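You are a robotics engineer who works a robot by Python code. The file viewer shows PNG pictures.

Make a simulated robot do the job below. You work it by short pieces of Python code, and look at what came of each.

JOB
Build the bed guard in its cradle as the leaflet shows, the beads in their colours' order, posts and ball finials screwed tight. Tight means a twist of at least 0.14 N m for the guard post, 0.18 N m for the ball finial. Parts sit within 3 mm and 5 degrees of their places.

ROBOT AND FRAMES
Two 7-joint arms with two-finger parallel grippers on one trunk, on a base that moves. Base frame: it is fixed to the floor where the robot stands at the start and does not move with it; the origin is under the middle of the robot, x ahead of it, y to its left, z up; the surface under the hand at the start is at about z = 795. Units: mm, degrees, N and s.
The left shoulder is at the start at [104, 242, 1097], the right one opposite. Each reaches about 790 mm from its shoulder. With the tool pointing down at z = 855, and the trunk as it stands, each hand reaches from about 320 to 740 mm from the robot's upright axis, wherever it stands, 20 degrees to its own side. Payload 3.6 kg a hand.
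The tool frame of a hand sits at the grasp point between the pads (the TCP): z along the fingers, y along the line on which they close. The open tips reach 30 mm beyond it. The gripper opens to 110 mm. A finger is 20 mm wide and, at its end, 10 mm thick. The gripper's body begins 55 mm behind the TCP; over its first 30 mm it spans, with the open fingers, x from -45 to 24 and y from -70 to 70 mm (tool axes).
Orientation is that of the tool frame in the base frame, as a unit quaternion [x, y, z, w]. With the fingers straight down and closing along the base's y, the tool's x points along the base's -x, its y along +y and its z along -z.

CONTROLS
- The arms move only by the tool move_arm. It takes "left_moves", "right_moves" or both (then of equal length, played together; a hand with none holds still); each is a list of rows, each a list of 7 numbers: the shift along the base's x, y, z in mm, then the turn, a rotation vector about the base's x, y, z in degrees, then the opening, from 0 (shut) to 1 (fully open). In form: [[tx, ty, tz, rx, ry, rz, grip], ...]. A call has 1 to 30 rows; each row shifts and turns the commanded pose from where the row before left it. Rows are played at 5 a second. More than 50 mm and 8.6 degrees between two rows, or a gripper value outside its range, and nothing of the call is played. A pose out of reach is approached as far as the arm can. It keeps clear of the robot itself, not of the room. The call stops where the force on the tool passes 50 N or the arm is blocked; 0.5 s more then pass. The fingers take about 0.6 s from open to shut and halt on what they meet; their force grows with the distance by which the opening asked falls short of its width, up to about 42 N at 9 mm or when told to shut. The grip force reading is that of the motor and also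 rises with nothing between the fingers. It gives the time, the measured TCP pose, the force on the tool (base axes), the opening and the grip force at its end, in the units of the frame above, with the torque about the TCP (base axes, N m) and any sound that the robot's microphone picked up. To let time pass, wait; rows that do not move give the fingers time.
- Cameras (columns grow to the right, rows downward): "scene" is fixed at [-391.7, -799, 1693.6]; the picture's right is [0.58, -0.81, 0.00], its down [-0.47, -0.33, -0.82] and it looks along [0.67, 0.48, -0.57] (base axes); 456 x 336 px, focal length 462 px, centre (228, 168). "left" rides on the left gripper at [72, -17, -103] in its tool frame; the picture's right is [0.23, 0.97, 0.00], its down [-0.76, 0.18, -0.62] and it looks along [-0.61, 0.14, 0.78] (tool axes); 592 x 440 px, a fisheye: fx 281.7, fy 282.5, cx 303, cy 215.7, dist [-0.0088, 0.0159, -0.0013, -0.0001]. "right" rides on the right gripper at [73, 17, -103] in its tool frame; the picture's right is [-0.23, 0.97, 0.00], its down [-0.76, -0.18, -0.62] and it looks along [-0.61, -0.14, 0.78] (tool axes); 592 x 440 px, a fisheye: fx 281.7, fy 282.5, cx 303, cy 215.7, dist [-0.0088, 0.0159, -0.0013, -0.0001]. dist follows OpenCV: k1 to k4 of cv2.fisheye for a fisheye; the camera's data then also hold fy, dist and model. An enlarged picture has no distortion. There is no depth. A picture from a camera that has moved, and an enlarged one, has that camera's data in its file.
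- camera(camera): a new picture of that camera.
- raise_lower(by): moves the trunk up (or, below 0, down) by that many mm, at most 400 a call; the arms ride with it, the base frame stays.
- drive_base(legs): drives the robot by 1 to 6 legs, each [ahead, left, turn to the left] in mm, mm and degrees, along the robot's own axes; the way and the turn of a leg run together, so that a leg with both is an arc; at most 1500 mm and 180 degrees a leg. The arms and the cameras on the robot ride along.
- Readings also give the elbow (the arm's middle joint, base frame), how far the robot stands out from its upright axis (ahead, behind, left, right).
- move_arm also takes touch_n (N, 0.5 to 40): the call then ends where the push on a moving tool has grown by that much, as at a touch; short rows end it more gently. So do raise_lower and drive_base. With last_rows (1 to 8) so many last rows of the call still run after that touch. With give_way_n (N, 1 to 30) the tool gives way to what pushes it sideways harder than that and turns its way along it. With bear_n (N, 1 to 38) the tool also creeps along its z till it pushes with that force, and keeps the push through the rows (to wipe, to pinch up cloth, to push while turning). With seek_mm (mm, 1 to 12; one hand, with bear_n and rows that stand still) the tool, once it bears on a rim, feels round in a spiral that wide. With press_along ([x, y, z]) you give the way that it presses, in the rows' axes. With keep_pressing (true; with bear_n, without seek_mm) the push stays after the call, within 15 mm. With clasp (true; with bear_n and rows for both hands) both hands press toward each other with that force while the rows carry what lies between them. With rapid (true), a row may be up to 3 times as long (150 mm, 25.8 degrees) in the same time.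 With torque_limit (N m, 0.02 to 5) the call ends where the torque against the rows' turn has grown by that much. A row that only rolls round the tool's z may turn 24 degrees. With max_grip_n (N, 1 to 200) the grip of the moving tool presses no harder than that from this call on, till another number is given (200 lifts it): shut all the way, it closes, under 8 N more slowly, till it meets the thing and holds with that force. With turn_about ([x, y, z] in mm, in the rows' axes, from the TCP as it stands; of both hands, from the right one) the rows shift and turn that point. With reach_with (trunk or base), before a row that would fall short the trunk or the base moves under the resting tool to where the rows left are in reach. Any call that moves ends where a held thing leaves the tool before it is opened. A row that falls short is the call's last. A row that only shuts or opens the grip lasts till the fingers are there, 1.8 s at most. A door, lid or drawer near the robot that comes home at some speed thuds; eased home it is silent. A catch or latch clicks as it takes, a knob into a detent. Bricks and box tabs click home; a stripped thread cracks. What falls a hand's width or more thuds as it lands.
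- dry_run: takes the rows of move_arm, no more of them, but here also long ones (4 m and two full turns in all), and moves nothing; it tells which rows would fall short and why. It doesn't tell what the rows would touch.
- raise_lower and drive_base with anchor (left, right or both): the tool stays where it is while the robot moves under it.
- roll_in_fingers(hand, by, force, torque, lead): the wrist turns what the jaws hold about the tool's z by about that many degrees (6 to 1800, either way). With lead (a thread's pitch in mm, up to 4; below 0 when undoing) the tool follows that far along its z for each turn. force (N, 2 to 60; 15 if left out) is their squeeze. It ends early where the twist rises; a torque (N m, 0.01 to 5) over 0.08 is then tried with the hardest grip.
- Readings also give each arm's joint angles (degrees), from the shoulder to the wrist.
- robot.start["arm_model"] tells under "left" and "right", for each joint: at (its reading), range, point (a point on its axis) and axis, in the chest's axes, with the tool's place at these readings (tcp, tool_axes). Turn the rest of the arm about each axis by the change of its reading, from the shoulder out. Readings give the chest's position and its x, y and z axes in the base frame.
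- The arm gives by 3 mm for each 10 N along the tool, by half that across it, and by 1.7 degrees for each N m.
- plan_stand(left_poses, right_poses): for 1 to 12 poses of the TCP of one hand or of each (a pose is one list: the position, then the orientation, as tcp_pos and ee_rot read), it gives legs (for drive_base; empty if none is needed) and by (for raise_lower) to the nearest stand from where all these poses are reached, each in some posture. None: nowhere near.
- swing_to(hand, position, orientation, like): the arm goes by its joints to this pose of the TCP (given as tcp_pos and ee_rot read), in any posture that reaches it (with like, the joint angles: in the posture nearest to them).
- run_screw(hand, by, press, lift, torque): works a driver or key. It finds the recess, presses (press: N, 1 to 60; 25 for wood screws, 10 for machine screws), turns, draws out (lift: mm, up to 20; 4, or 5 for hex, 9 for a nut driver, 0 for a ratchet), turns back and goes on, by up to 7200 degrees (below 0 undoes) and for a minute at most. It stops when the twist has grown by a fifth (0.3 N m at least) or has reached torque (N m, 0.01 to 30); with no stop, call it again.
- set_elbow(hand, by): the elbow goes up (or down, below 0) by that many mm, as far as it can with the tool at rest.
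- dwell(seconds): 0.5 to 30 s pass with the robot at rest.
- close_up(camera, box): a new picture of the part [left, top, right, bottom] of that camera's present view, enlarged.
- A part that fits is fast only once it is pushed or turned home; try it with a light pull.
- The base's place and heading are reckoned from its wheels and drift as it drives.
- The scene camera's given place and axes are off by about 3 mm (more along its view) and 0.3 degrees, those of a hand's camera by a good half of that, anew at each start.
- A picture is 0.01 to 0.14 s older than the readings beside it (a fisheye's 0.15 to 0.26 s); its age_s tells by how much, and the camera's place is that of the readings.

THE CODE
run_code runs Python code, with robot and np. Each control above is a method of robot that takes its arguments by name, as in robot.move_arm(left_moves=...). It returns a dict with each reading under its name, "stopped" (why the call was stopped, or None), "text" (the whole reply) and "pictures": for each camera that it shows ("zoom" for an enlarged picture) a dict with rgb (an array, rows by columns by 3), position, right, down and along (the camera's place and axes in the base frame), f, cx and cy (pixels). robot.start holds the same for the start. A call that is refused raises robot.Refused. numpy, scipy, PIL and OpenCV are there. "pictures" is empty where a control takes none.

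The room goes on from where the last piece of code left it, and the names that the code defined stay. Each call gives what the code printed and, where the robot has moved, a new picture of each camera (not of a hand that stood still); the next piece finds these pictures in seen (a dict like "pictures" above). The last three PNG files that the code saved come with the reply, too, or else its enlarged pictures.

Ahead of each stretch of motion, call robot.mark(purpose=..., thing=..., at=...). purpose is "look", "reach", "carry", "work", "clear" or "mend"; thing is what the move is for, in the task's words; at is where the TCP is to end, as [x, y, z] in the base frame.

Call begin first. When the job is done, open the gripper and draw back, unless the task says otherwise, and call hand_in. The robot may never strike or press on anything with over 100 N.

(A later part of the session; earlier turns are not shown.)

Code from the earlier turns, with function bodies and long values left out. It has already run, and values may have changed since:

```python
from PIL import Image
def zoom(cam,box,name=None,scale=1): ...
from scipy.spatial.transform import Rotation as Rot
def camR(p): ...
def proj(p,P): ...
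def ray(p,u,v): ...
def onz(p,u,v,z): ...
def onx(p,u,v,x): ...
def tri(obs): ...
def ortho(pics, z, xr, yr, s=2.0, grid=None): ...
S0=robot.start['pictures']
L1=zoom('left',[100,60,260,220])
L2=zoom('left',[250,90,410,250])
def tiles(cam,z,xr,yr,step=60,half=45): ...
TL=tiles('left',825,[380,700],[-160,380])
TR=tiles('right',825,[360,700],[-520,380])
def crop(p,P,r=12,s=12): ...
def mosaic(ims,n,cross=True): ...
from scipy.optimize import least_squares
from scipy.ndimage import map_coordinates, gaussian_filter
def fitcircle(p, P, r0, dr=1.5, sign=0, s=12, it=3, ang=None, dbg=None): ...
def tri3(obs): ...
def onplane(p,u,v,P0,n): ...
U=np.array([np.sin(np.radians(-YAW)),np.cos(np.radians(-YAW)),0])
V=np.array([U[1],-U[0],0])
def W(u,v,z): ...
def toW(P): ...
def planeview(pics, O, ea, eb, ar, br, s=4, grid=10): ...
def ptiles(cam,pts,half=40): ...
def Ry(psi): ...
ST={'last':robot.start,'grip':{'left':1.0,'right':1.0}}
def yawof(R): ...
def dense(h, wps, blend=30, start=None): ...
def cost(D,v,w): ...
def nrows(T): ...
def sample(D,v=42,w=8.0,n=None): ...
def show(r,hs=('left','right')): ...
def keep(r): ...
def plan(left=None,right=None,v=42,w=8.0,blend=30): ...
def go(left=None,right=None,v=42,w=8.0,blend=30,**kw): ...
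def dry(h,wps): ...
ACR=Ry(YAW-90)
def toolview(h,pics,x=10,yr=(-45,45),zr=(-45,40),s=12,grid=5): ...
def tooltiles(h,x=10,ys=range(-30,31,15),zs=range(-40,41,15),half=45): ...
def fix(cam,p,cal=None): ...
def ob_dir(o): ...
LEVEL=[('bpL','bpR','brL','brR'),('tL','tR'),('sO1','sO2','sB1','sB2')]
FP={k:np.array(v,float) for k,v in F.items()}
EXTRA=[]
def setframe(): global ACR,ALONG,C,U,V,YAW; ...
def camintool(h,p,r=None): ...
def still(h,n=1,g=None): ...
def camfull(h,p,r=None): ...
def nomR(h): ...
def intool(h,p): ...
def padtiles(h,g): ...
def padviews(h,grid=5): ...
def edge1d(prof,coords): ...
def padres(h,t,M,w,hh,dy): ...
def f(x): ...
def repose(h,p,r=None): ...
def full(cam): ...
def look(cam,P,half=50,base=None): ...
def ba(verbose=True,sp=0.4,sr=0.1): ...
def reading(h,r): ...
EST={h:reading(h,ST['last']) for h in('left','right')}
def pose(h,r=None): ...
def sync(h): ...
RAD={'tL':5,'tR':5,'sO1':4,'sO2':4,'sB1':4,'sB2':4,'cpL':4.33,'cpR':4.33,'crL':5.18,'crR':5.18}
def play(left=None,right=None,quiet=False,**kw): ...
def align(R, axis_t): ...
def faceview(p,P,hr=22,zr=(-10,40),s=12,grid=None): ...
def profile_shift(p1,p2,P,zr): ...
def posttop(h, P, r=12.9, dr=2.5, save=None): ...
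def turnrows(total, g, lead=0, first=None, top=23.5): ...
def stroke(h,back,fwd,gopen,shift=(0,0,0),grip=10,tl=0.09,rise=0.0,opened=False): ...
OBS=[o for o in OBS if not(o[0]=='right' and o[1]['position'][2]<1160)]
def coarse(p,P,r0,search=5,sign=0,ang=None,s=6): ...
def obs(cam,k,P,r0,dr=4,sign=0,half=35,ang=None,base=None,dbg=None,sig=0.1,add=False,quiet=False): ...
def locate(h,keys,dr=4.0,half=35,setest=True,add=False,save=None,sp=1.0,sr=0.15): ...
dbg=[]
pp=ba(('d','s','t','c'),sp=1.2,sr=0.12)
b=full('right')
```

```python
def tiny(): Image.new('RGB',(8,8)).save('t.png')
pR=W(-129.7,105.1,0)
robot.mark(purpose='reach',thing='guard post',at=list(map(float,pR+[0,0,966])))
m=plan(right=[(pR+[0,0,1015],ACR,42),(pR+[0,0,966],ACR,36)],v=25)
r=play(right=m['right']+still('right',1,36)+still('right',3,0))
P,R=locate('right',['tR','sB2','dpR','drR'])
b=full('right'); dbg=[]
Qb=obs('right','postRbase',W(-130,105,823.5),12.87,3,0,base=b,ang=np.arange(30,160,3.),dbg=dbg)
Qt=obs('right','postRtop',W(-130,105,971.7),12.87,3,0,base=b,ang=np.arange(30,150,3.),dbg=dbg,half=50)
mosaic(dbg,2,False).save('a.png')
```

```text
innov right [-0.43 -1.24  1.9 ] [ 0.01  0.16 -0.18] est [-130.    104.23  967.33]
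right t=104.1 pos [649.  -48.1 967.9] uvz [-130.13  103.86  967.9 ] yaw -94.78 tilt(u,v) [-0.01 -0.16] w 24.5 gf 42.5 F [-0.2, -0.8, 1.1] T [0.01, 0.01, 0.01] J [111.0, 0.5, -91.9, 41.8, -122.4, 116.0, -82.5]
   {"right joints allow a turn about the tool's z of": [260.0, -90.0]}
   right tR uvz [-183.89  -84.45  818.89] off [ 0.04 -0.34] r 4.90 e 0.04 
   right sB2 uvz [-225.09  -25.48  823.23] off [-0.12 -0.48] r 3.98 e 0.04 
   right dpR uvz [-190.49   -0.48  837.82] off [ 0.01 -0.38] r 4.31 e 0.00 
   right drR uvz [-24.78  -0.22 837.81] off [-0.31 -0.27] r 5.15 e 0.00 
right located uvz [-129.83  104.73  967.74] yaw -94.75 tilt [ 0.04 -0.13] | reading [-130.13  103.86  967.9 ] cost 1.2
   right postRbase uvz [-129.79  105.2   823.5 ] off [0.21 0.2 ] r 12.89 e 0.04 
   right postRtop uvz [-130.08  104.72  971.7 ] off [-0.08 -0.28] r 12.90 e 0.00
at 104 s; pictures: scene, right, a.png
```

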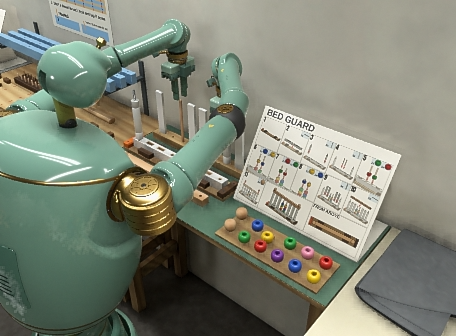

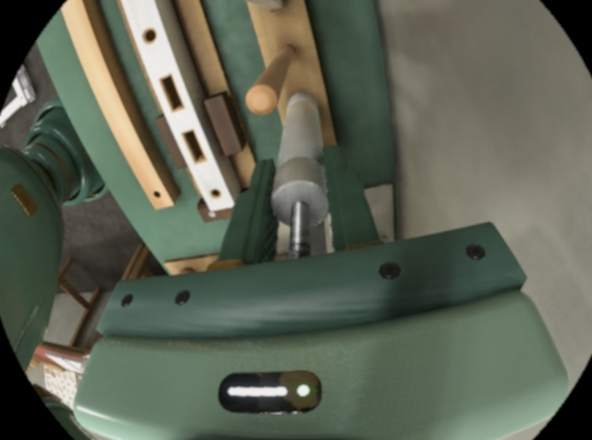

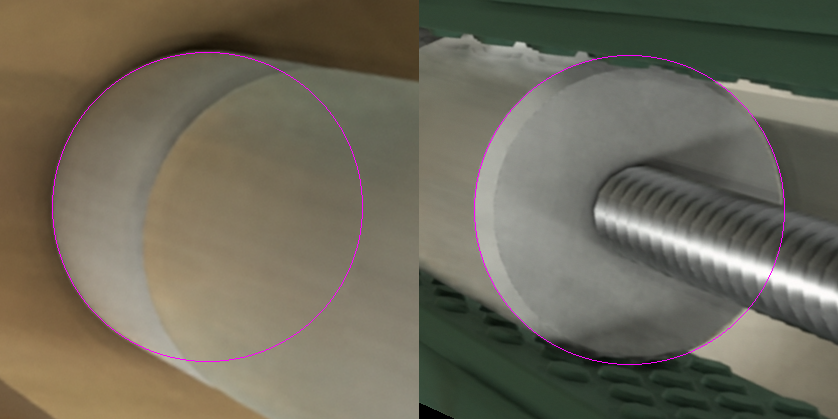

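```python
P,R=pose('right'); Bt=R.inv().apply(Qb-P); Tt=R.inv().apply(Qt-P); print(Bt,Tt)
ZR=839.8
Rp=Ry(-35); hole=FP['dpR'].copy(); hole[2]=ZR
tgt=hole+[0,0,25]-Rp.apply(Bt); print(toW(tgt))
robot.mark(purpose='carry',thing='guard post',at=list(map(float,tgt-[0,0,18])))
m=plan(right=[(P+[0,0,52],R,0),(W(-160,52,tgt[2]+10),Ry(-75),0),(tgt+[0,0,10],Rp,0),(tgt,Rp,0)],v=25,blend=[16,20,8])
print(robot.dry_run(right_moves=m['right']+turnrows(-300,0)[:30-len(m['right'])])['text'],len(m['right']))
t=robot.dry_run(right_moves=m['right'])['text']; print(t)
if 'every row' in t:
    r=play(right=m['right']+still('right',2))
    P,R=locate('right',['tR','sB1','sB2','drR'],save='a.png')
    B=P+R.apply(Bt); c=full('right')['position']-B; a=np.degrees(np.arctan2(c[1],c[0])); dbg=[]
    Q=obs('right','base',B,12.87,2,0,ang=np.arange(a-70,a+70,3.),dbg=dbg); dbg[0].save('b.png'); print('hole',toW(hole))
```

```text
[ -0.05   0.8  144.24] [-0.24 -0.01 -3.96]
[-191.16   -0.56 1009.04]
every row is in reach 12
every row is in reach
  innov right [-0.7  -0.66 -1.24] [-0.    0.    0.45] est [-191.66   -1.02 1008.17]
right t=107.0 pos [ 539.3 -101.2 1007.8] uvz [-191.87   -1.22 1007.8 ] yaw -34.55 tilt(u,v) [0. 0.] w 24.5 gf 42.0 F [-0.5, -0.3, 0.0] T [-0.03, -0.02, -0.01] J [118.5, 25.2, -91.7, 89.5, -115.6, 116.3, -119.6]
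   {"right joints allow a turn about the tool's z of": [310.0, -50.0]}
   right tR uvz [-183.04  -83.11  818.89] off [0.88 1.  ] r 4.91 e 0.04 
   right sB1 uvz [-228.57   26.    823.2 ] off [-3.53  1.  ] r 3.91 e 0.28 POOR
   right sB2 uvz [-224.26  -24.21  823.23] off [0.71 0.79] r 3.97 e 0.04 
   right drR uvz [-24.05   1.23 837.81] off [0.42 1.18] r 5.16 e 0.00 
right located uvz [-192.28   -1.72 1008.51] yaw -34.44 tilt [ 0.01 -0.06] | reading [-191.87   -1.22 1007.8 ] cost 1.1
   right base uvz [-191.58   -1.46  864.26] off [ 0.01 -0.03] r 12.92 e 0.04 
hole [-190.5   -0.1  839.8]
at 107 s; pictures: scene, right, a.png, b.png
```

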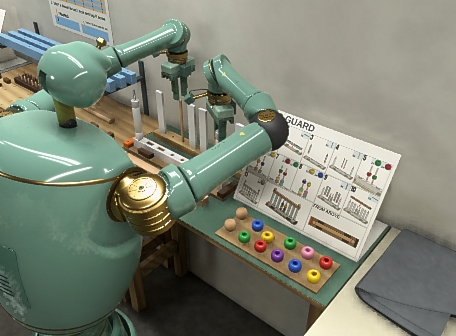

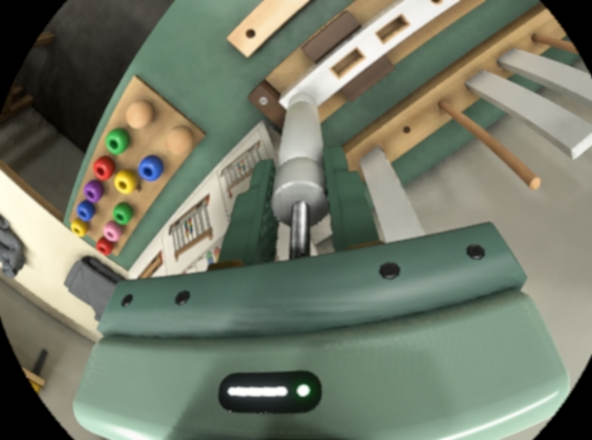

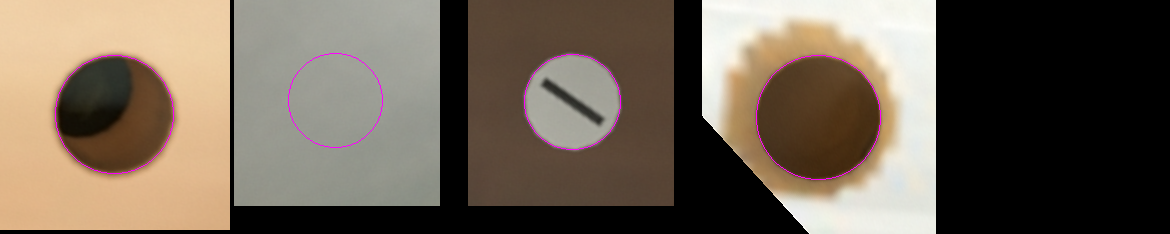

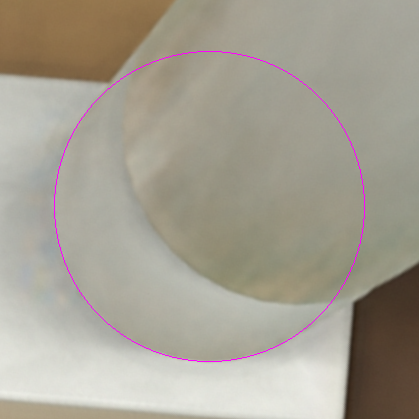

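```python
d=hole-Q; d[2]=0
robot.mark(purpose='carry',thing='guard post',at=list(map(float,P+d-[0,0,17])))
r=play(right=[[d[0]*.6,d[1]*.6,-3.5,0,0,0,0],[d[0]*.4,d[1]*.4,-3.5,0,0,0,0],[0,0,-3,0,0,0,0]]+[[0,0,-2,0,0,0,0]]*8,touch_n=5)
P,R=locate('right',['tR','sB2','drR']); B=P+R.apply(Bt); print('base',toW(B))
zs=look('scene',hole+[0,0,10],30); faceview(zs,hole,zr=(-20,40),s=8,grid=5).save('a.png')
```

```text
innov right [-0.19  0.01  8.59] [-0.23  0.   -0.11] est [-191.39   -0.36  991.1 ]
STOPPED: stopped in row 9 (right hand): the force on the tool changed by as much as was asked; the commanded pose now lies on the row's line, as far along as the tool got
right t=109.4 pos [ 540.2 -100.8  991.1] uvz [-191.39   -0.36  991.1 ] yaw -34.55 tilt(u,v) [-0.22 -0.05] w 24.5 gf 41.4 F [-0.7, -0.1, -0.8] T [0.03, 0.07, 0.02] J [116.5, 25.0, -92.2, 89.8, -116.2, 114.4, -118.3]
   {"right joints allow a turn about the tool's z of": [310.0, -50.0], 'stopped in row 9 (right hand)': "the force on the tool changed by as much as was asked; the commanded pose now lies on the row's line, as far along as the tool got"}
   right tR uvz [-185.34  -84.59  818.89] off [-1.42 -0.48] r 4.92 e 0.01 
   right sB2 uvz [-226.56  -25.38  823.23] off [-1.59 -0.38] r 3.98 e 0.00 
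   right drR uvz [-25.76  -0.09 837.81] off [-1.28 -0.14] r 5.17 e 0.00 
right located uvz [-190.21   -0.06  990.58] yaw -34.49 tilt [-0.14 -0.01] | reading [-191.39   -0.36  991.1 ] cost 1.2
base [-189.9     0.35  846.34]
at 109 s; pictures: scene, right, a.png
```

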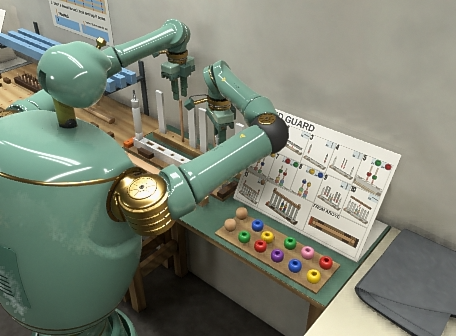

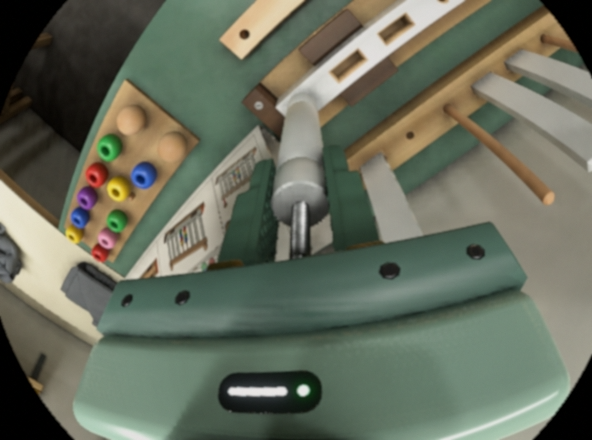

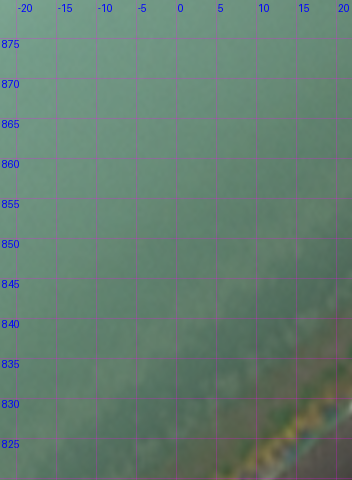

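```python
TB=ptiles('right',[[x,y,820] for x in (380,410,440) for y in range(-510,-220,20)],35)
ortho(TB,825,[330,500],[-530,-200],3.5,20).save('a.png')
robot.mark(purpose='work',thing='guard post',at=list(map(float,P-[0,0,5])))
r=play(right=still('right',2,0)+turnrows(-295,0),bear_n=4,torque_limit=0.15)
```

```text
innov right [ 0.42 -0.32 -1.38] [ 0.11  0.   -0.72] est [-189.79   -0.38  989.2 ]
right t=113.0 pos [540.3 -99.2 989.2] uvz [-189.79   -0.38  989.2 ] yaw 29.80 tilt(u,v) [0.04 0.11] w 24.5 gf 41.5 F [0.3, 1.0, 5.5] T [-0.18, 0.16, 0.03] J [94.7, 20.5, -61.3, 90.3, -165.0, 154.5, 150.1]
   {"right joints allow a turn about the tool's z of": [20.0, -350.0]}
at 113 s; pictures: scene, right, a.png
```

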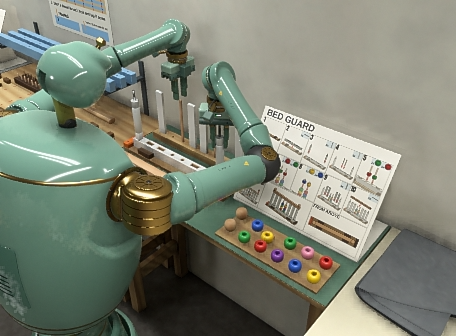

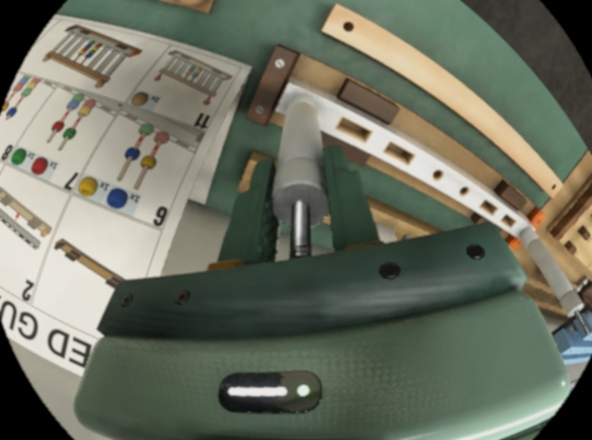

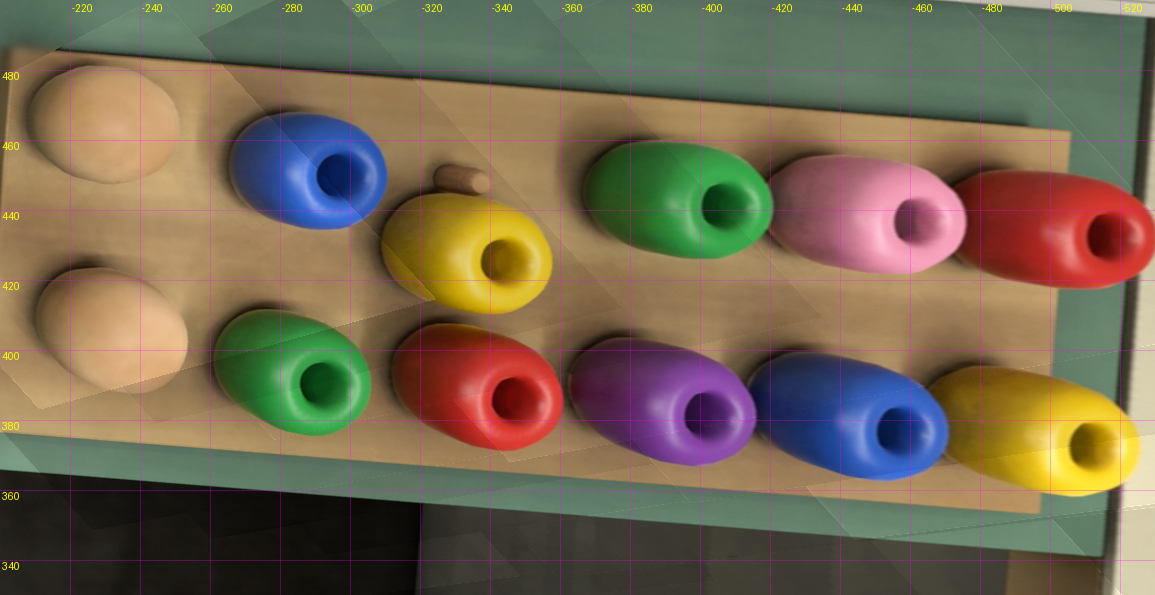

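```python
P,R=locate('right',['tR','sB1','sB2','drR']); print('base',toW(P+R.apply(Bt)),'top',toW(P+R.apply(Tt)))
sh=hole-P; sh[2]=0; print(sh@U,sh@V); sh=sh*min(1,1.5/np.linalg.norm(sh))
zs=look('scene',hole+[0,0,10],30); POSTV=[faceview(zs,hole,zr=(-20,40),s=8,grid=5)]
for i in range(3):
    r=stroke('right',330,330,35,shift=sh if i==0 else (0,0,0),rise=1.0 if i==0 else 0)
    zs_prev=zs; zs=look('scene',hole+[0,0,10],30); print('sank',profile_shift(zs_prev,zs,hole,(10,40))); POSTV.append(faceview(zs,hole,zr=(-20,40),s=8,grid=5))
    if r['stopped']: break
mosaic(POSTV,4,False).save('a.png')
```

```text
right tR uvz [-179.59  -80.6   818.89] off [4.34 3.51] r 4.95 e 0.29 POOR
   right sB1 uvz [-224.85   23.42  823.2 ] off [ 0.19 -1.58] r 3.97 e 0.04 
   right sB2 uvz [-221.62  -26.59  823.23] off [ 3.35 -1.58] r 3.97 e 0.04 
   right drR uvz [-22.63   3.77 837.81] off [1.85 3.72] r 5.16 e 0.22 POOR
right located uvz [-191.28    0.29  988.81] yaw 31.47 tilt [-0.05  0.11] | reading [-189.79   -0.38  989.2 ] cost 135.8
base [-190.72    0.14  844.57] top [-191.15    0.49  992.77]
0.7797633443540015 -0.39726228536597286
gripped 25.4 10.1 F [0.5, -1.1, 0.0] T [-0.06, -0.01, -0.02]
  innov right [-0.19 -0.78 -0.96] [ 0.01  0.1  -0.78] est [-190.24   -0.05  988.26]
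right t=121.9 pos [539.8 -99.8 987.3] uvz [-190.43   -0.83  987.3 ] yaw 30.13 tilt(u,v) [0.15 0.07] w 25.2 gf 9.6 F [-0.2, 0.0, 2.4] T [-0.05, -0.04, 0.05] J [101.7, 23.4, -71.5, 90.5, -144.0, 137.2, 164.4]
   {"right joints allow a turn about the tool's z of": [20.0, -350.0]}
sank -20.9
gripped 25.2 8.9 F [-0.3, -0.4, 0.2] T [0.0, -0.02, 0.02]
  innov right [ 0.17 -0.65  0.79] [ 0.04 -0.23 -0.5 ] est [-189.87    0.16  986.81]
right t=130.5 pos [540.2 -99.1 987.6] uvz [-189.7    -0.49  987.6 ] yaw 30.16 tilt(u,v) [0.19 0.18] w 25.2 gf 9.1 F [0.0, -0.5, 0.6] T [-0.05, 0.07, 0.04] J [101.7, 23.5, -71.9, 90.5, -143.4, 136.5, 164.8]
   {"right joints allow a turn about the tool's z of": [20.0, -350.0]}
sank 0.1
gripped 25.6 9.4 F [-0.2, -2.0, 1.8] T [-0.11, 0.01, 0.01]
  innov right [ 0.42  1.01 -0.38] [-0.17 -0.14 -0.28] est [-189.81   -0.22  986.18]
right t=139.3 pos [541.5 -98.9 985.8] uvz [-189.4     0.79  985.8 ] yaw 30.27 tilt(u,v) [0.04 0.11] w 25.6 gf 9.8 F [0.2, -1.5, 1.9] T [-0.08, -0.03, 0.06] J [102.5, 23.5, -73.2, 90.3, -141.6, 135.0, 165.8]
   {"right joints allow a turn about the tool's z of": [20.0, -350.0]}
sank 0.2
at 139 s; pictures: scene, right, a.png
```

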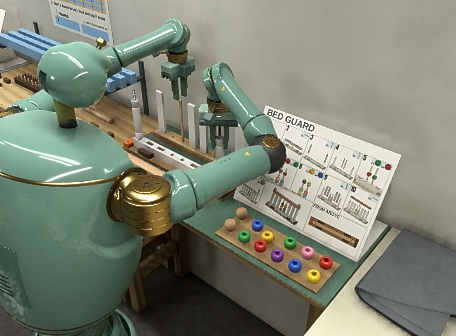

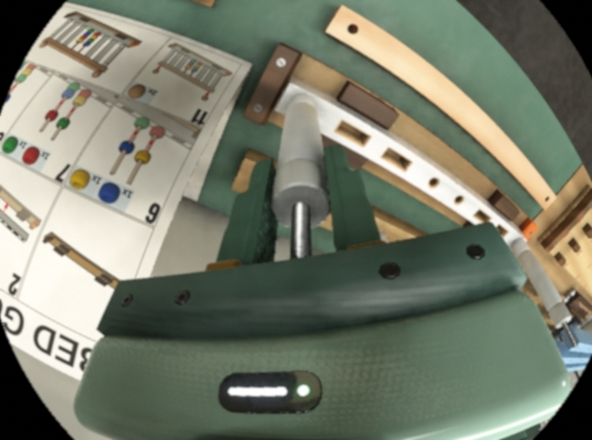

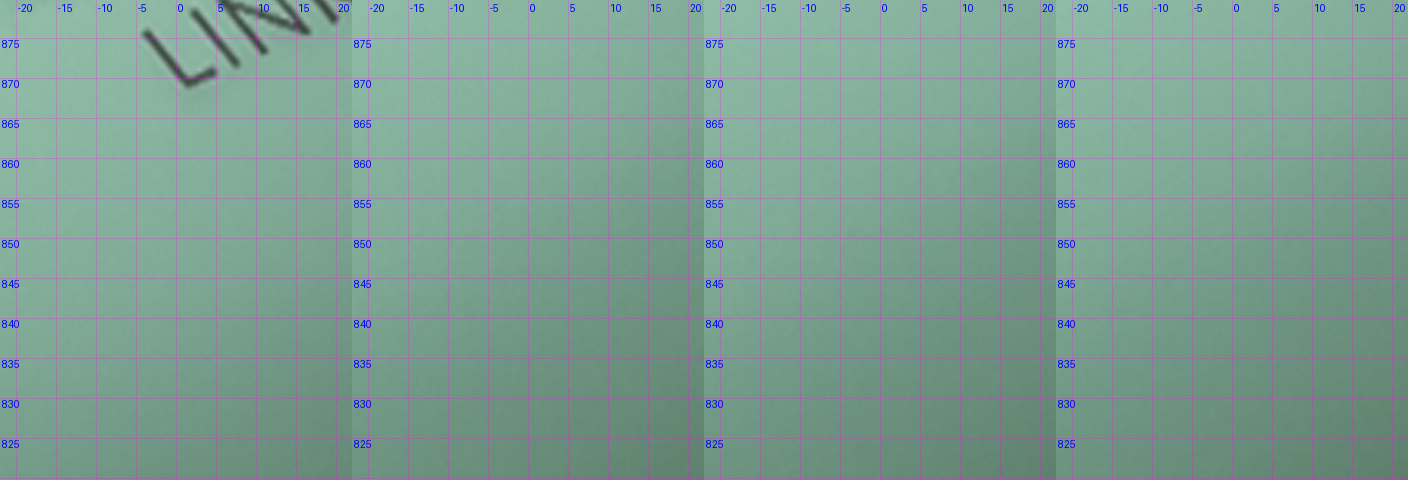

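```python
def tighten(h,target,grip=30,maxdeg=90):
    r=play(**{h:still(h,2,0)},max_grip_n=grip,quiet=True); tot=0; hist=[]
    # one slow turn most of the way, then short steps with readings
    while tot<maxdeg:
        T=abs(r[h+'_torque'][2]) if hist else 0.05
        step=float(np.clip((target-T)/0.0075*0.75,3,16)); n=int(np.ceil(step/2.7))
        r=play(**{h:[[0,0,0,0,0,-step/n,0]]*n+still(h,1)},torque_limit=max(0.08,target-T+0.08),quiet=True); tot+=step
        hist.append(r[h+'_torque'][2]); print('  %.0f deg'%tot,r['stopped'],'T',r[h+'_torque'],'F',r[h+'_ft_force'],'gf',r[h+'_finger_force'],'yaw %.1f'%yawof(reading(h,r)[1]),[(k,v) for k,v in r.items() if 'sound' in k or 'hear' in k])
        if r['stopped'] or hist[-1]>=target: break
    return r
r=stroke('right',300,260,35)
if r['stopped']: r=tighten('right',0.21)
tiny()
```

```text
gripped 25.5 11.5 F [0.4, 0.1, 2.5] T [-0.03, -0.04, 0.03]
  innov right [-0.36  0.23 -0.37] [  0.32  -0.03 111.17] est [-190.     -0.47  984.2 ]
STOPPED: stopped in row 9 (right hand): the torque grew by the amount asked; the commanded pose is now the measured one
right t=146.0 pos [540.2 -99.4 984.2] uvz [-190.     -0.47  984.2 ] yaw -178.40 tilt(u,v) [-0.03 -0.34] w 25.5 gf 11.3 F [0.3, 2.6, -0.2] T [0.0, 0.03, -0.21] J [116.4, 25.2, -93.0, 90.1, -115.3, 113.1, 26.2]
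   {"right joints allow a turn about the tool's z of": [170.0, -200.0], 'stopped in row 9 (right hand)': 'the torque grew by the amount asked; the commanded pose is now the measured one'}
  16 deg stopped in row 3 (right hand): the torque grew by the amount asked; the commanded pose is now the measured one T [0.04, 0.02, -0.17] F [0.7, 2.7, -1.0] gf 27.5 yaw 177.5 []
at 148 s; pictures: scene, right, t.png
```

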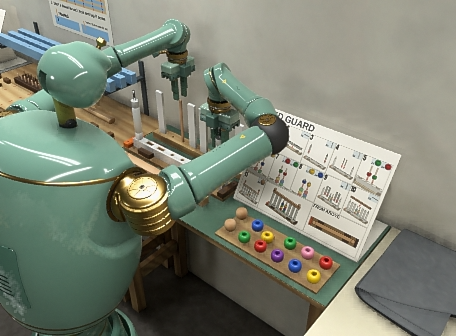

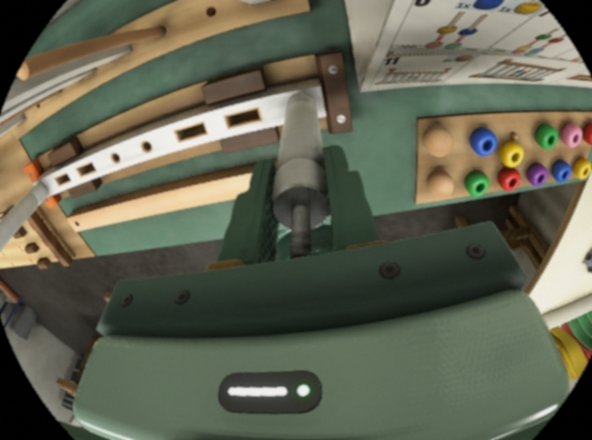

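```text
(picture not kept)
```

```python
def tighten(h,target,grip=30,first=3,maxdeg=70,regrip=True):
    if regrip: r=play(**{h:still(h,2,0)},max_grip_n=grip,quiet=True); print('  start T',r[h+'_torque'])
    tot=0; step=first
    while tot<maxdeg:
        n=int(np.ceil(step/2.7))
        r=play(**{h:[[0,0,0,0,0,-step/n,0]]*n+still(h,1)},quiet=True); tot+=step; T=r[h+'_torque'][2]
        print('  %.0f deg'%tot,r['stopped'],'T',r[h+'_torque'],'F',r[h+'_ft_force'],'gf',r[h+'_finger_force'],'yaw %.1f'%yawof(reading(h,r)[1]),[(k,v) for k,v in r.items() if 'sound' in k or 'hear' in k])
        if r['stopped'] or T>=target: break
        step=float(np.clip((target-T)/0.0075*0.8,3,14)) if T>0.02 else 5
    return r
r=tighten('right',0.21,regrip=False); tiny()
```

```text
3 deg None T [0.01, -0.01, 0.23] F [0.1, 2.1, -0.3] gf 27.1 yaw 175.5 []
at 148 s; pictures: scene, t.png
```

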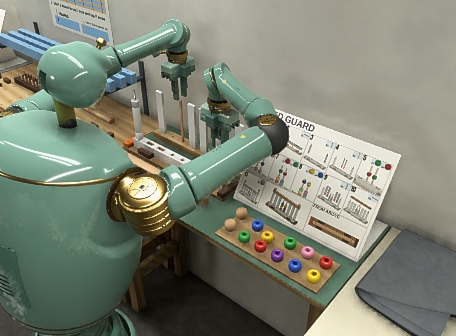

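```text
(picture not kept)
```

```python
r_=dry('left',[(W(78,105,985),ACR),(W(78,105,1030),ACR),(W(24,0,1030),ACR),(W(24,0,990),ACR),(W(24,0,1050),ACR),(W(-78,105,1050),ACR),(W(-78,105,985),ACR),(W(-78,105,1030),ACR),(W(-24,0,1030),ACR),(W(-24,0,990),ACR)])
sync('right'); P,R=locate('right',['sB1','sB2','drR','drL'])
TB2=ptiles('right',[[x,y,820] for x in (380,410,440) for y in range(-510,-220,20)],35)
TB0=[fix('right',repose('right',p,robot.start)) for p in TR]
TBs=ptiles('scene',[[x,y,820] for x in (380,410,440) for y in range(-510,-220,20)],35)
ims=[ortho(T,826,[350,490],[-530,-200],3.6,20) for T in(TB0,TB2,TBs)]
mosaic(ims,1,False).save('a.png')
```

```text
left left hand would fall short: row 6, 7, 8 (row 6: the arm is stretched; short by 14.0 mm and 0.0 degrees; another posture of the arm reaches the last pose; with reach_with the robot looks for a place from which the rows are in reach)
   right sB1 uvz [-224.87   22.37  823.2 ] off [ 0.17 -2.64] r 3.97 e 0.04 
   right sB2 uvz [-223.7   -27.63  823.23] off [ 1.27 -2.62] r 3.97 e 0.03 
   right drR uvz [-24.32   2.52 837.81] off [0.16 2.47] r 5.14 e 0.00 
   right drL uvz [ 23.56   3.5  837.82] off [0.04 3.41] r 5.13 e 0.04 
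right located uvz [-191.36    0.48  984.24] yaw 176.84 tilt [ 0.17 -0.28] | reading [-190.12   -0.76  984.2 ] cost 43.9
at 148 s; pictures: scene, a.png
```

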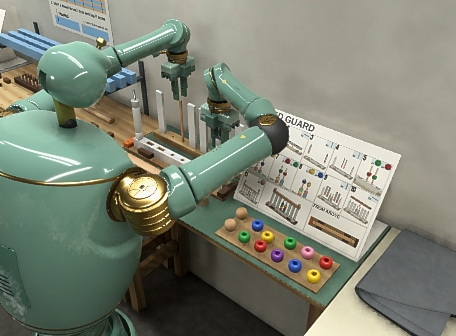

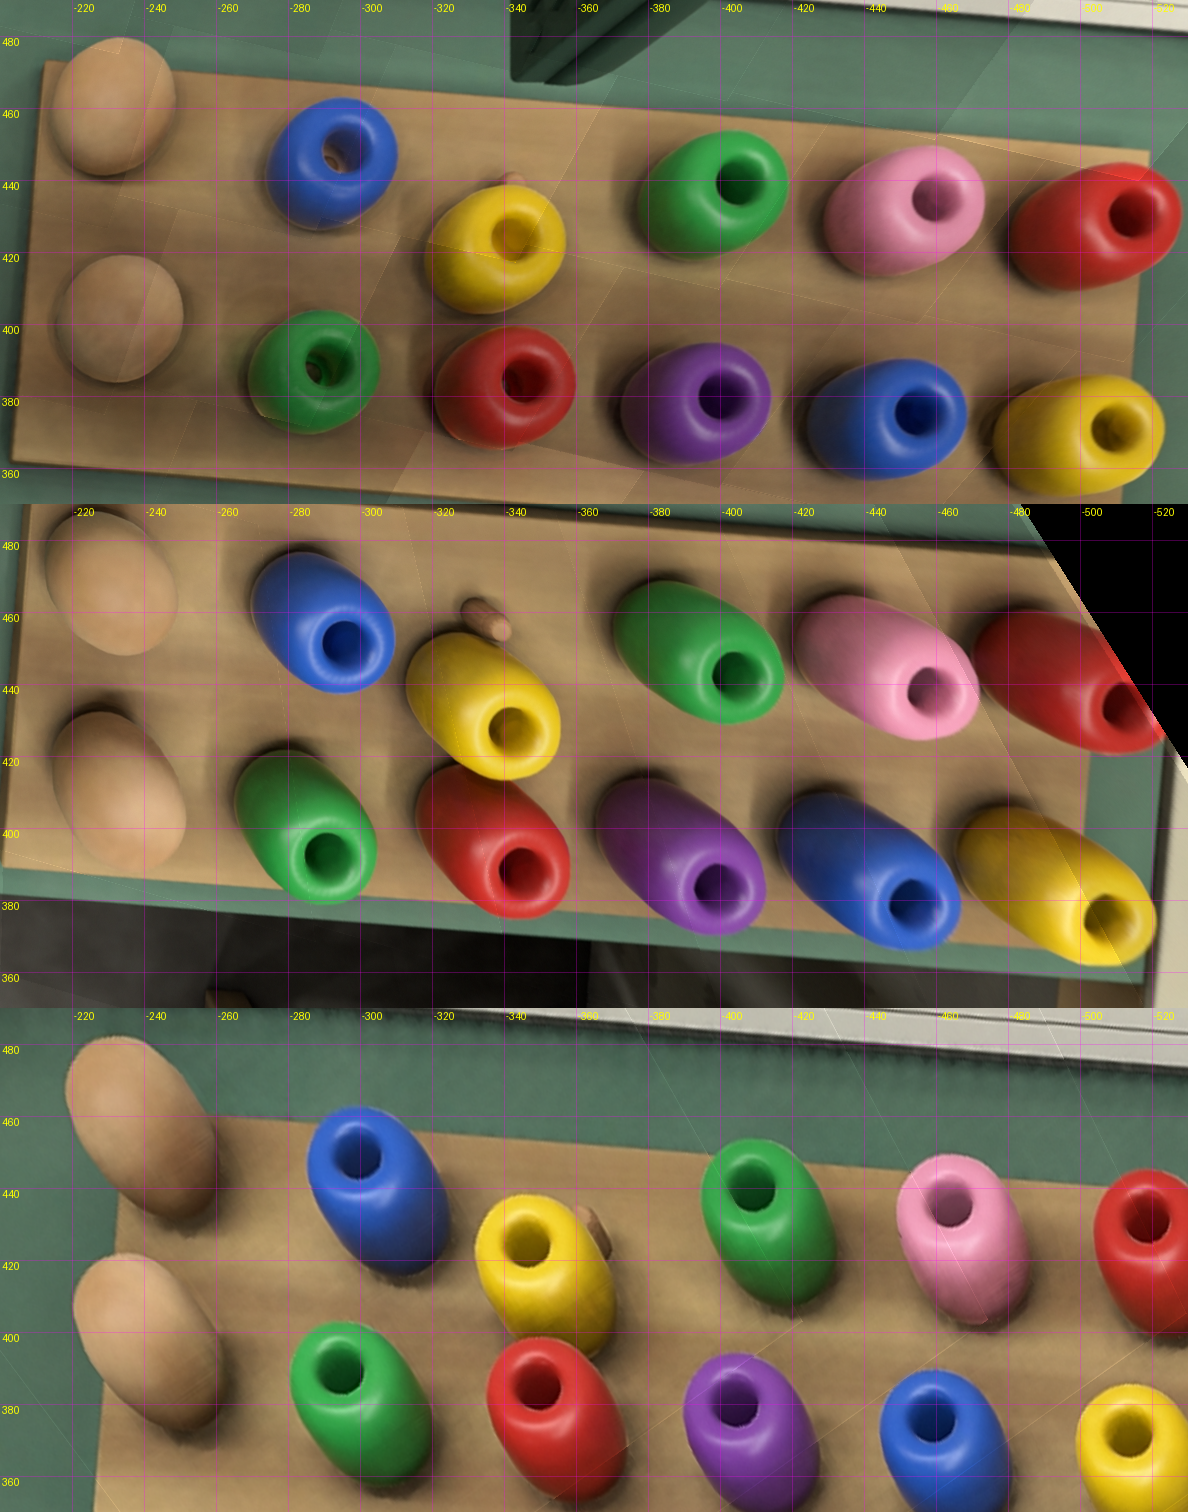

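```python
sync('right'); sync('left')
FP['kpL']=W(130.3,105.2,823); RAD['kpL']=4.7
P,R=locate('left',['drL','drR'])
b=full('left'); dbg=[]
Q=obs('left','kpL',FP['kpL'],4.7,4,1,base=b,dbg=dbg)
Qt=obs('left','rodtop',W(78,105,985),5,5,0,base=b,dbg=dbg,ang=np.r_[-20:20:4,160:380:4])
Qb=obs('left','rodbase',W(78,105,823),5.6,3,0,base=b,dbg=dbg,ang=np.arange(0,180,4.))
mosaic(dbg,3,False).save('a.png')
z=look('left',W(78,105,930),50,b); Image.fromarray(z['rgb']).save('b.png')
zs=look('scene',W(78,105,960),30); faceview(zs,W(78,105,960),hr=30,zr=(-30,40),s=8,grid=5).save('c.png')
```

```text
left drL uvz [ 21.79   1.31 837.82] off [-1.72  1.22] r 5.19 e 0.00 
   left drR uvz [-26.19   1.29 837.81] off [-1.71  1.25] r 5.18 e 0.01 
left located uvz [  80.47  105.75 1025.06] yaw -94.85 tilt [-0.4   0.11] | reading [  79.17  106.67 1025.1 ] cost 1.7
   left kpL uvz [130.5  104.31 823.  ] off [ 0.2  -0.89] r 4.69 e 0.00 
   left rodtop uvz [ 78.63 104.48 985.  ] off [ 0.63 -0.52] r 4.92 e 0.04 
   left rodbase uvz [ 79.57 104.2  823.  ] off [ 1.57 -0.8 ] r 4.96 e 0.05 POOR
at 148 s; pictures: a.png, b.png, c.png
```

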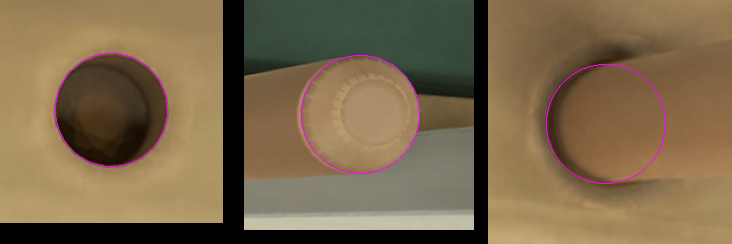

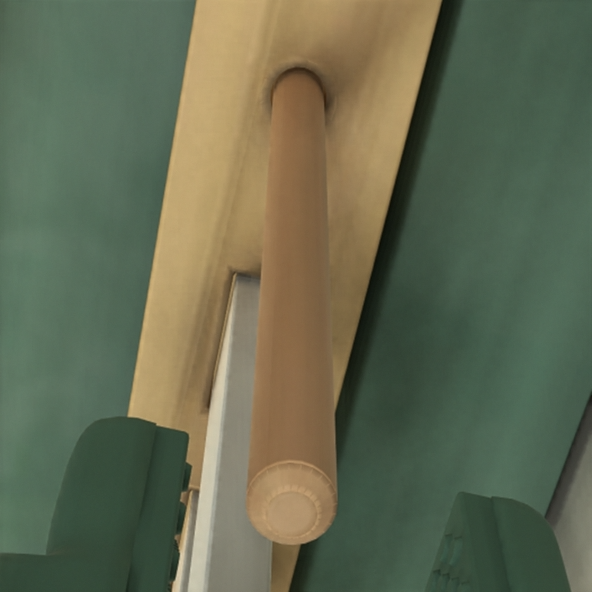

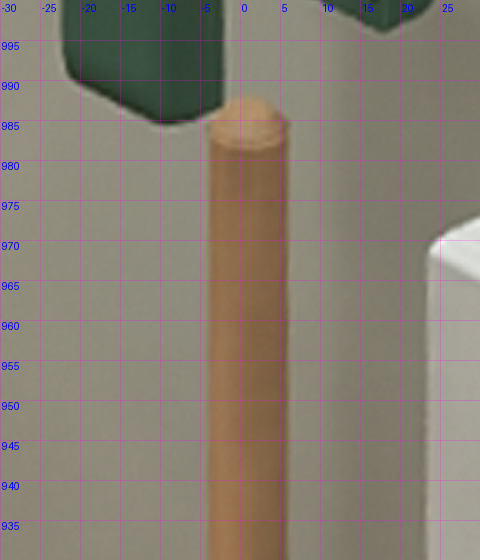

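```python
P,R=pose('right')
robot.mark(purpose='reach',thing='bead rod',at=list(map(float,W(78.5,104.4,975))))
m=plan(left=[(W(78.5,104.4,1005),ACR,24),(W(78.5,104.4,975),ACR,20)],v=18)['left']
mr=sample(dense('right',[(P+[0,0,50],R,42),(W(-175,20,1078),Ry(-150),36)],blend=18),30,8)
ml=m+still('left',1,20)+still('left',3,0); mr=still('right',1,42)+mr
n=max(len(ml),len(mr)); ml+=still('left',n-len(ml),0); mr+=still('right',n-len(mr),36)
r=play(left=ml,right=mr,max_grip_n=200)
P,R=locate('left',['drL','drR','kpL'])
b=full('left'); dbg=[]
Qt=obs('left','rodtop',W(78.5,104.4,985),4.95,3,0,base=b,dbg=dbg,ang=np.r_[-20:20:4,160:380:4])
Qb=obs('left','rodbase',W(78.5,104.4,823),4.95,2,0,base=b,dbg=dbg,ang=np.arange(10,170,4.))
mosaic(dbg,3,False).save('a.png')
```

```text
innov left [-2.03 -0.12  0.2 ] [-0.01 -0.32  0.15] est [ 77.08 104.31 975.14]
  innov right [-0.92  1.07  0.7 ] [-0.03  0.11 -0.57] est [-175.   20. 1078.]
left t=150.5 pos [666.  157.8 975.2] uvz [ 76.47 104.28 975.2 ] yaw -94.46 tilt(u,v) [0.01 0.32] w 8.5 gf 42.1 F [0.2, 0.7, -0.2] T [-0.01, 0.05, 0.02] J [106.4, 14.6, -78.4, 49.0, 127.8, -125.5, -16.3]
right t=150.5 pos [ 562.8  -87.1 1078.7] uvz [-175.92   21.07 1078.7 ] yaw -150.57 tilt(u,v) [-0.04 -0.11] w 36.5 gf 0.1 F [0.9, 0.2, 0.3] T [-0.01, 0.03, -0.01] J [128.9, 17.7, -97.0, 74.3, -108.1, 120.4, -14.0]
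   {"left joints allow a turn about the tool's z of": [170.0, -210.0], "right joints allow a turn about the tool's z of": [210.0, -160.0]}
   left drL uvz [ 23.06   0.14 837.82] off [-0.46  0.05] r 5.18 e 0.00 
   left drR uvz [-24.92   0.25 837.81] off [-0.44  0.21] r 5.19 e 0.00 
   left kpL uvz [129.83 104.14 823.  ] off [-0.47 -1.06] r 4.68 e 0.00 
left located uvz [ 77.38 104.85 976.33] yaw -94.75 tilt [0.11 0.36] | reading [ 76.47 104.28 975.2 ] cost 3.9
   left rodtop uvz [ 77.24 105.46 985.  ] off [-1.26  1.06] r 4.21 e 0.07 POOR
   left rodbase uvz [ 78.59 105.49 823.  ] off [0.09 1.09] r 4.85 e 0.04
at 151 s; pictures: scene, right, left, a.png
```

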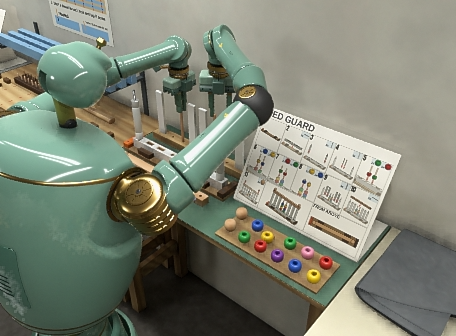

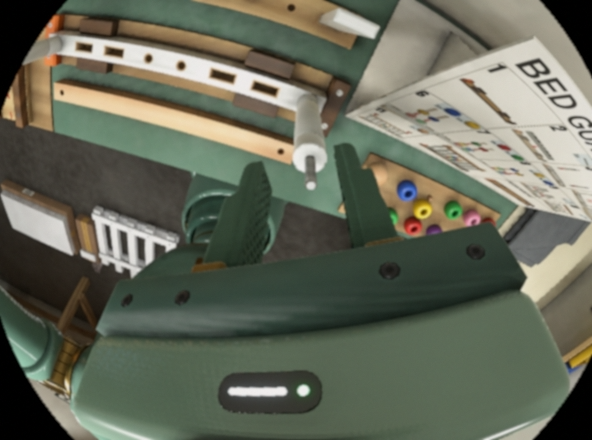

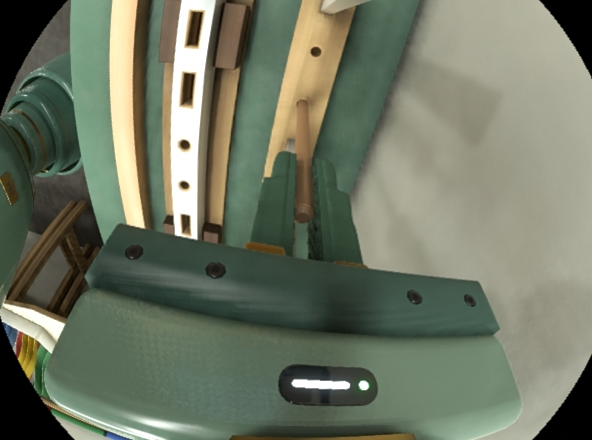

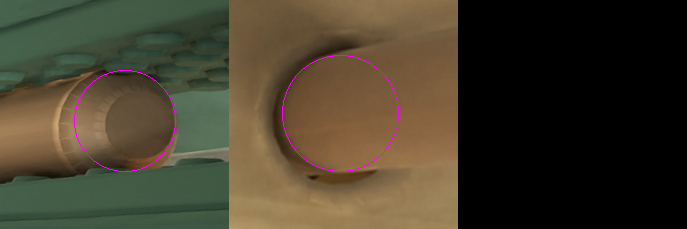

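```python
FP['kpL']=W(130.4,104.3,823)
P,R=pose('left'); BtL=R.inv().apply(W(78.6,105.4,809)-P); TtL=R.inv().apply(W(78.3,105.0,985)-P); print(BtL,TtL)
Rp=align(ACR,BtL-TtL); hole=FP['drL'].copy(); hole[2]=ZR
tgt=hole+[0,0,10]-Rp.apply(BtL); print(toW(tgt))
robot.mark(purpose='carry',thing='bead rod',at=list(map(float,tgt-[0,0,24])))
m=plan(left=[(P+[0,0,52],R,0),(tgt+[0,0,10],Rp,0),(tgt,Rp,0)],right=[(W(-82,104.5,1068),ACR,26),(W(-78,104.5,1026),ACR,26)],v=25,blend={'left':[16,8],'right':[20]})
t=robot.dry_run(left_moves=m['left'],right_moves=m['right'])['text']; print(t)
if 'every row' in t:
    r=play(left=m['left']+still('left',2),right=m['right']+still('right',2,26))
    b=full('left'); z=look('left',hole,40,b); Image.fromarray(z['rgb']).save('a.png')
    zs=look('scene',hole,25); Image.fromarray(zs['rgb']).save('b.png')
```

```text
[  0.9   -0.51 167.33] [ 0.94  0.2  -8.67]
[  22.58   -0.07 1017.13]
right hand would fall short: row 8, 9 (row 8: the arm is stretched; short by 13.0 mm and 6.0 degrees; the last pose is in reach with the trunk moved by -100.0 mm; with reach_with the robot looks for a place from which the rows are in reach)
at 151 s; pictures: scene
```

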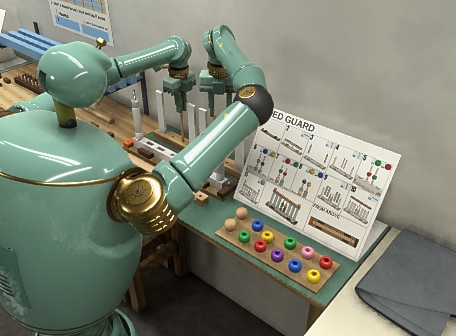

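```python
def ps(P,R): return [*map(float,P),*map(float,R.as_quat())]
Lp=[ps(W(26,104.5,1035),ACR),ps(W(26,104.5,975),ACR),ps(W(182,104.5,1035),ACR),ps(W(135,0,1040),ACR),ps(W(80,0,990),ACR),ps([473,102,830],ACR),ps(W(0,0,1075),ACR),ps(W(190,0,1070),ACR)]
Rp_=[ps(W(-78,104.5,1040),ACR),ps(W(-26,104.5,1040),ACR),ps(W(-26,104.5,975),ACR),ps(W(-182,104.5,1040),ACR),ps(W(24,0,1050),ACR),ps(W(24,0,960),ACR),ps([371,-510,835],ACR),ps([389,-291,835],ACR),ps([403,-234,830],ACR),ps(W(-190,0,1070),ACR),ps(W(190,0,1080),ACR)]
print(robot.plan_stand(left_poses=Lp,right_poses=Rp_)['text'])
print(robot.plan_stand(left_poses=Lp,right_poses=Rp_[:-1])['text'])
print(robot.plan_stand(left_poses=Lp+[ps([462,-232,830],ACR)])['text'])
print(robot.plan_stand(left_poses=Lp+[ps(W(-26,104.5,1035),ACR)])['text'])
print(ST['last']['stands out'],ST['last']['chest position'],ST['last']['trunk travel left (down, up)'])
tiny()
```

```text
legs: [[150.0, 225.0, 0.0], [0.0, 0.0, -15.0]]
by: 0.0
legs: [[225.0, 75.0, 0.0]]
by: 200.0
legs: [[75.0, -75.0, 0.0], [0.0, 0.0, -15.0]]
by: 0.0
legs: [[150.0, 0.0, 0.0]]
by: 0.0
[724.0, 270.0, 365.0, 378.0] [85.5, 0.2, 1098.9] [-212.0, 551.0]
at 151 s; pictures: scene, t.png
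```

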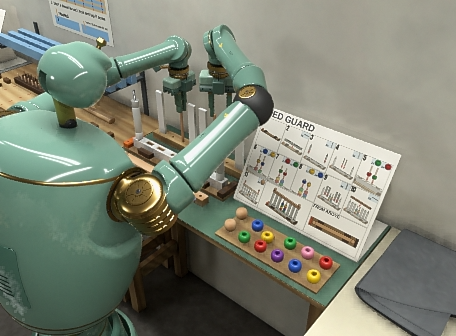

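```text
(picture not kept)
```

```python
zR=zoom('right',[150,100,370,300]); zR=repose('right',zR)
Image.fromarray(zR['rgb']).save('b.png')
zs=zoom('scene',[60,200,260,336],'c.png',2)
mosaic([ortho([S0['left'],L1,L2]+TL[1:],60,[0,900],[-500,600],0.6,100),ortho([S0['right']]+TR[1:],60,[0,900],[-500,600],0.6,100),ortho([full('right'),zR],60,[0,900],[-500,600],0.6,100)],2,False).save('a.png')
```

```text
at 151 s; pictures: b.png, c.png, a.png
```

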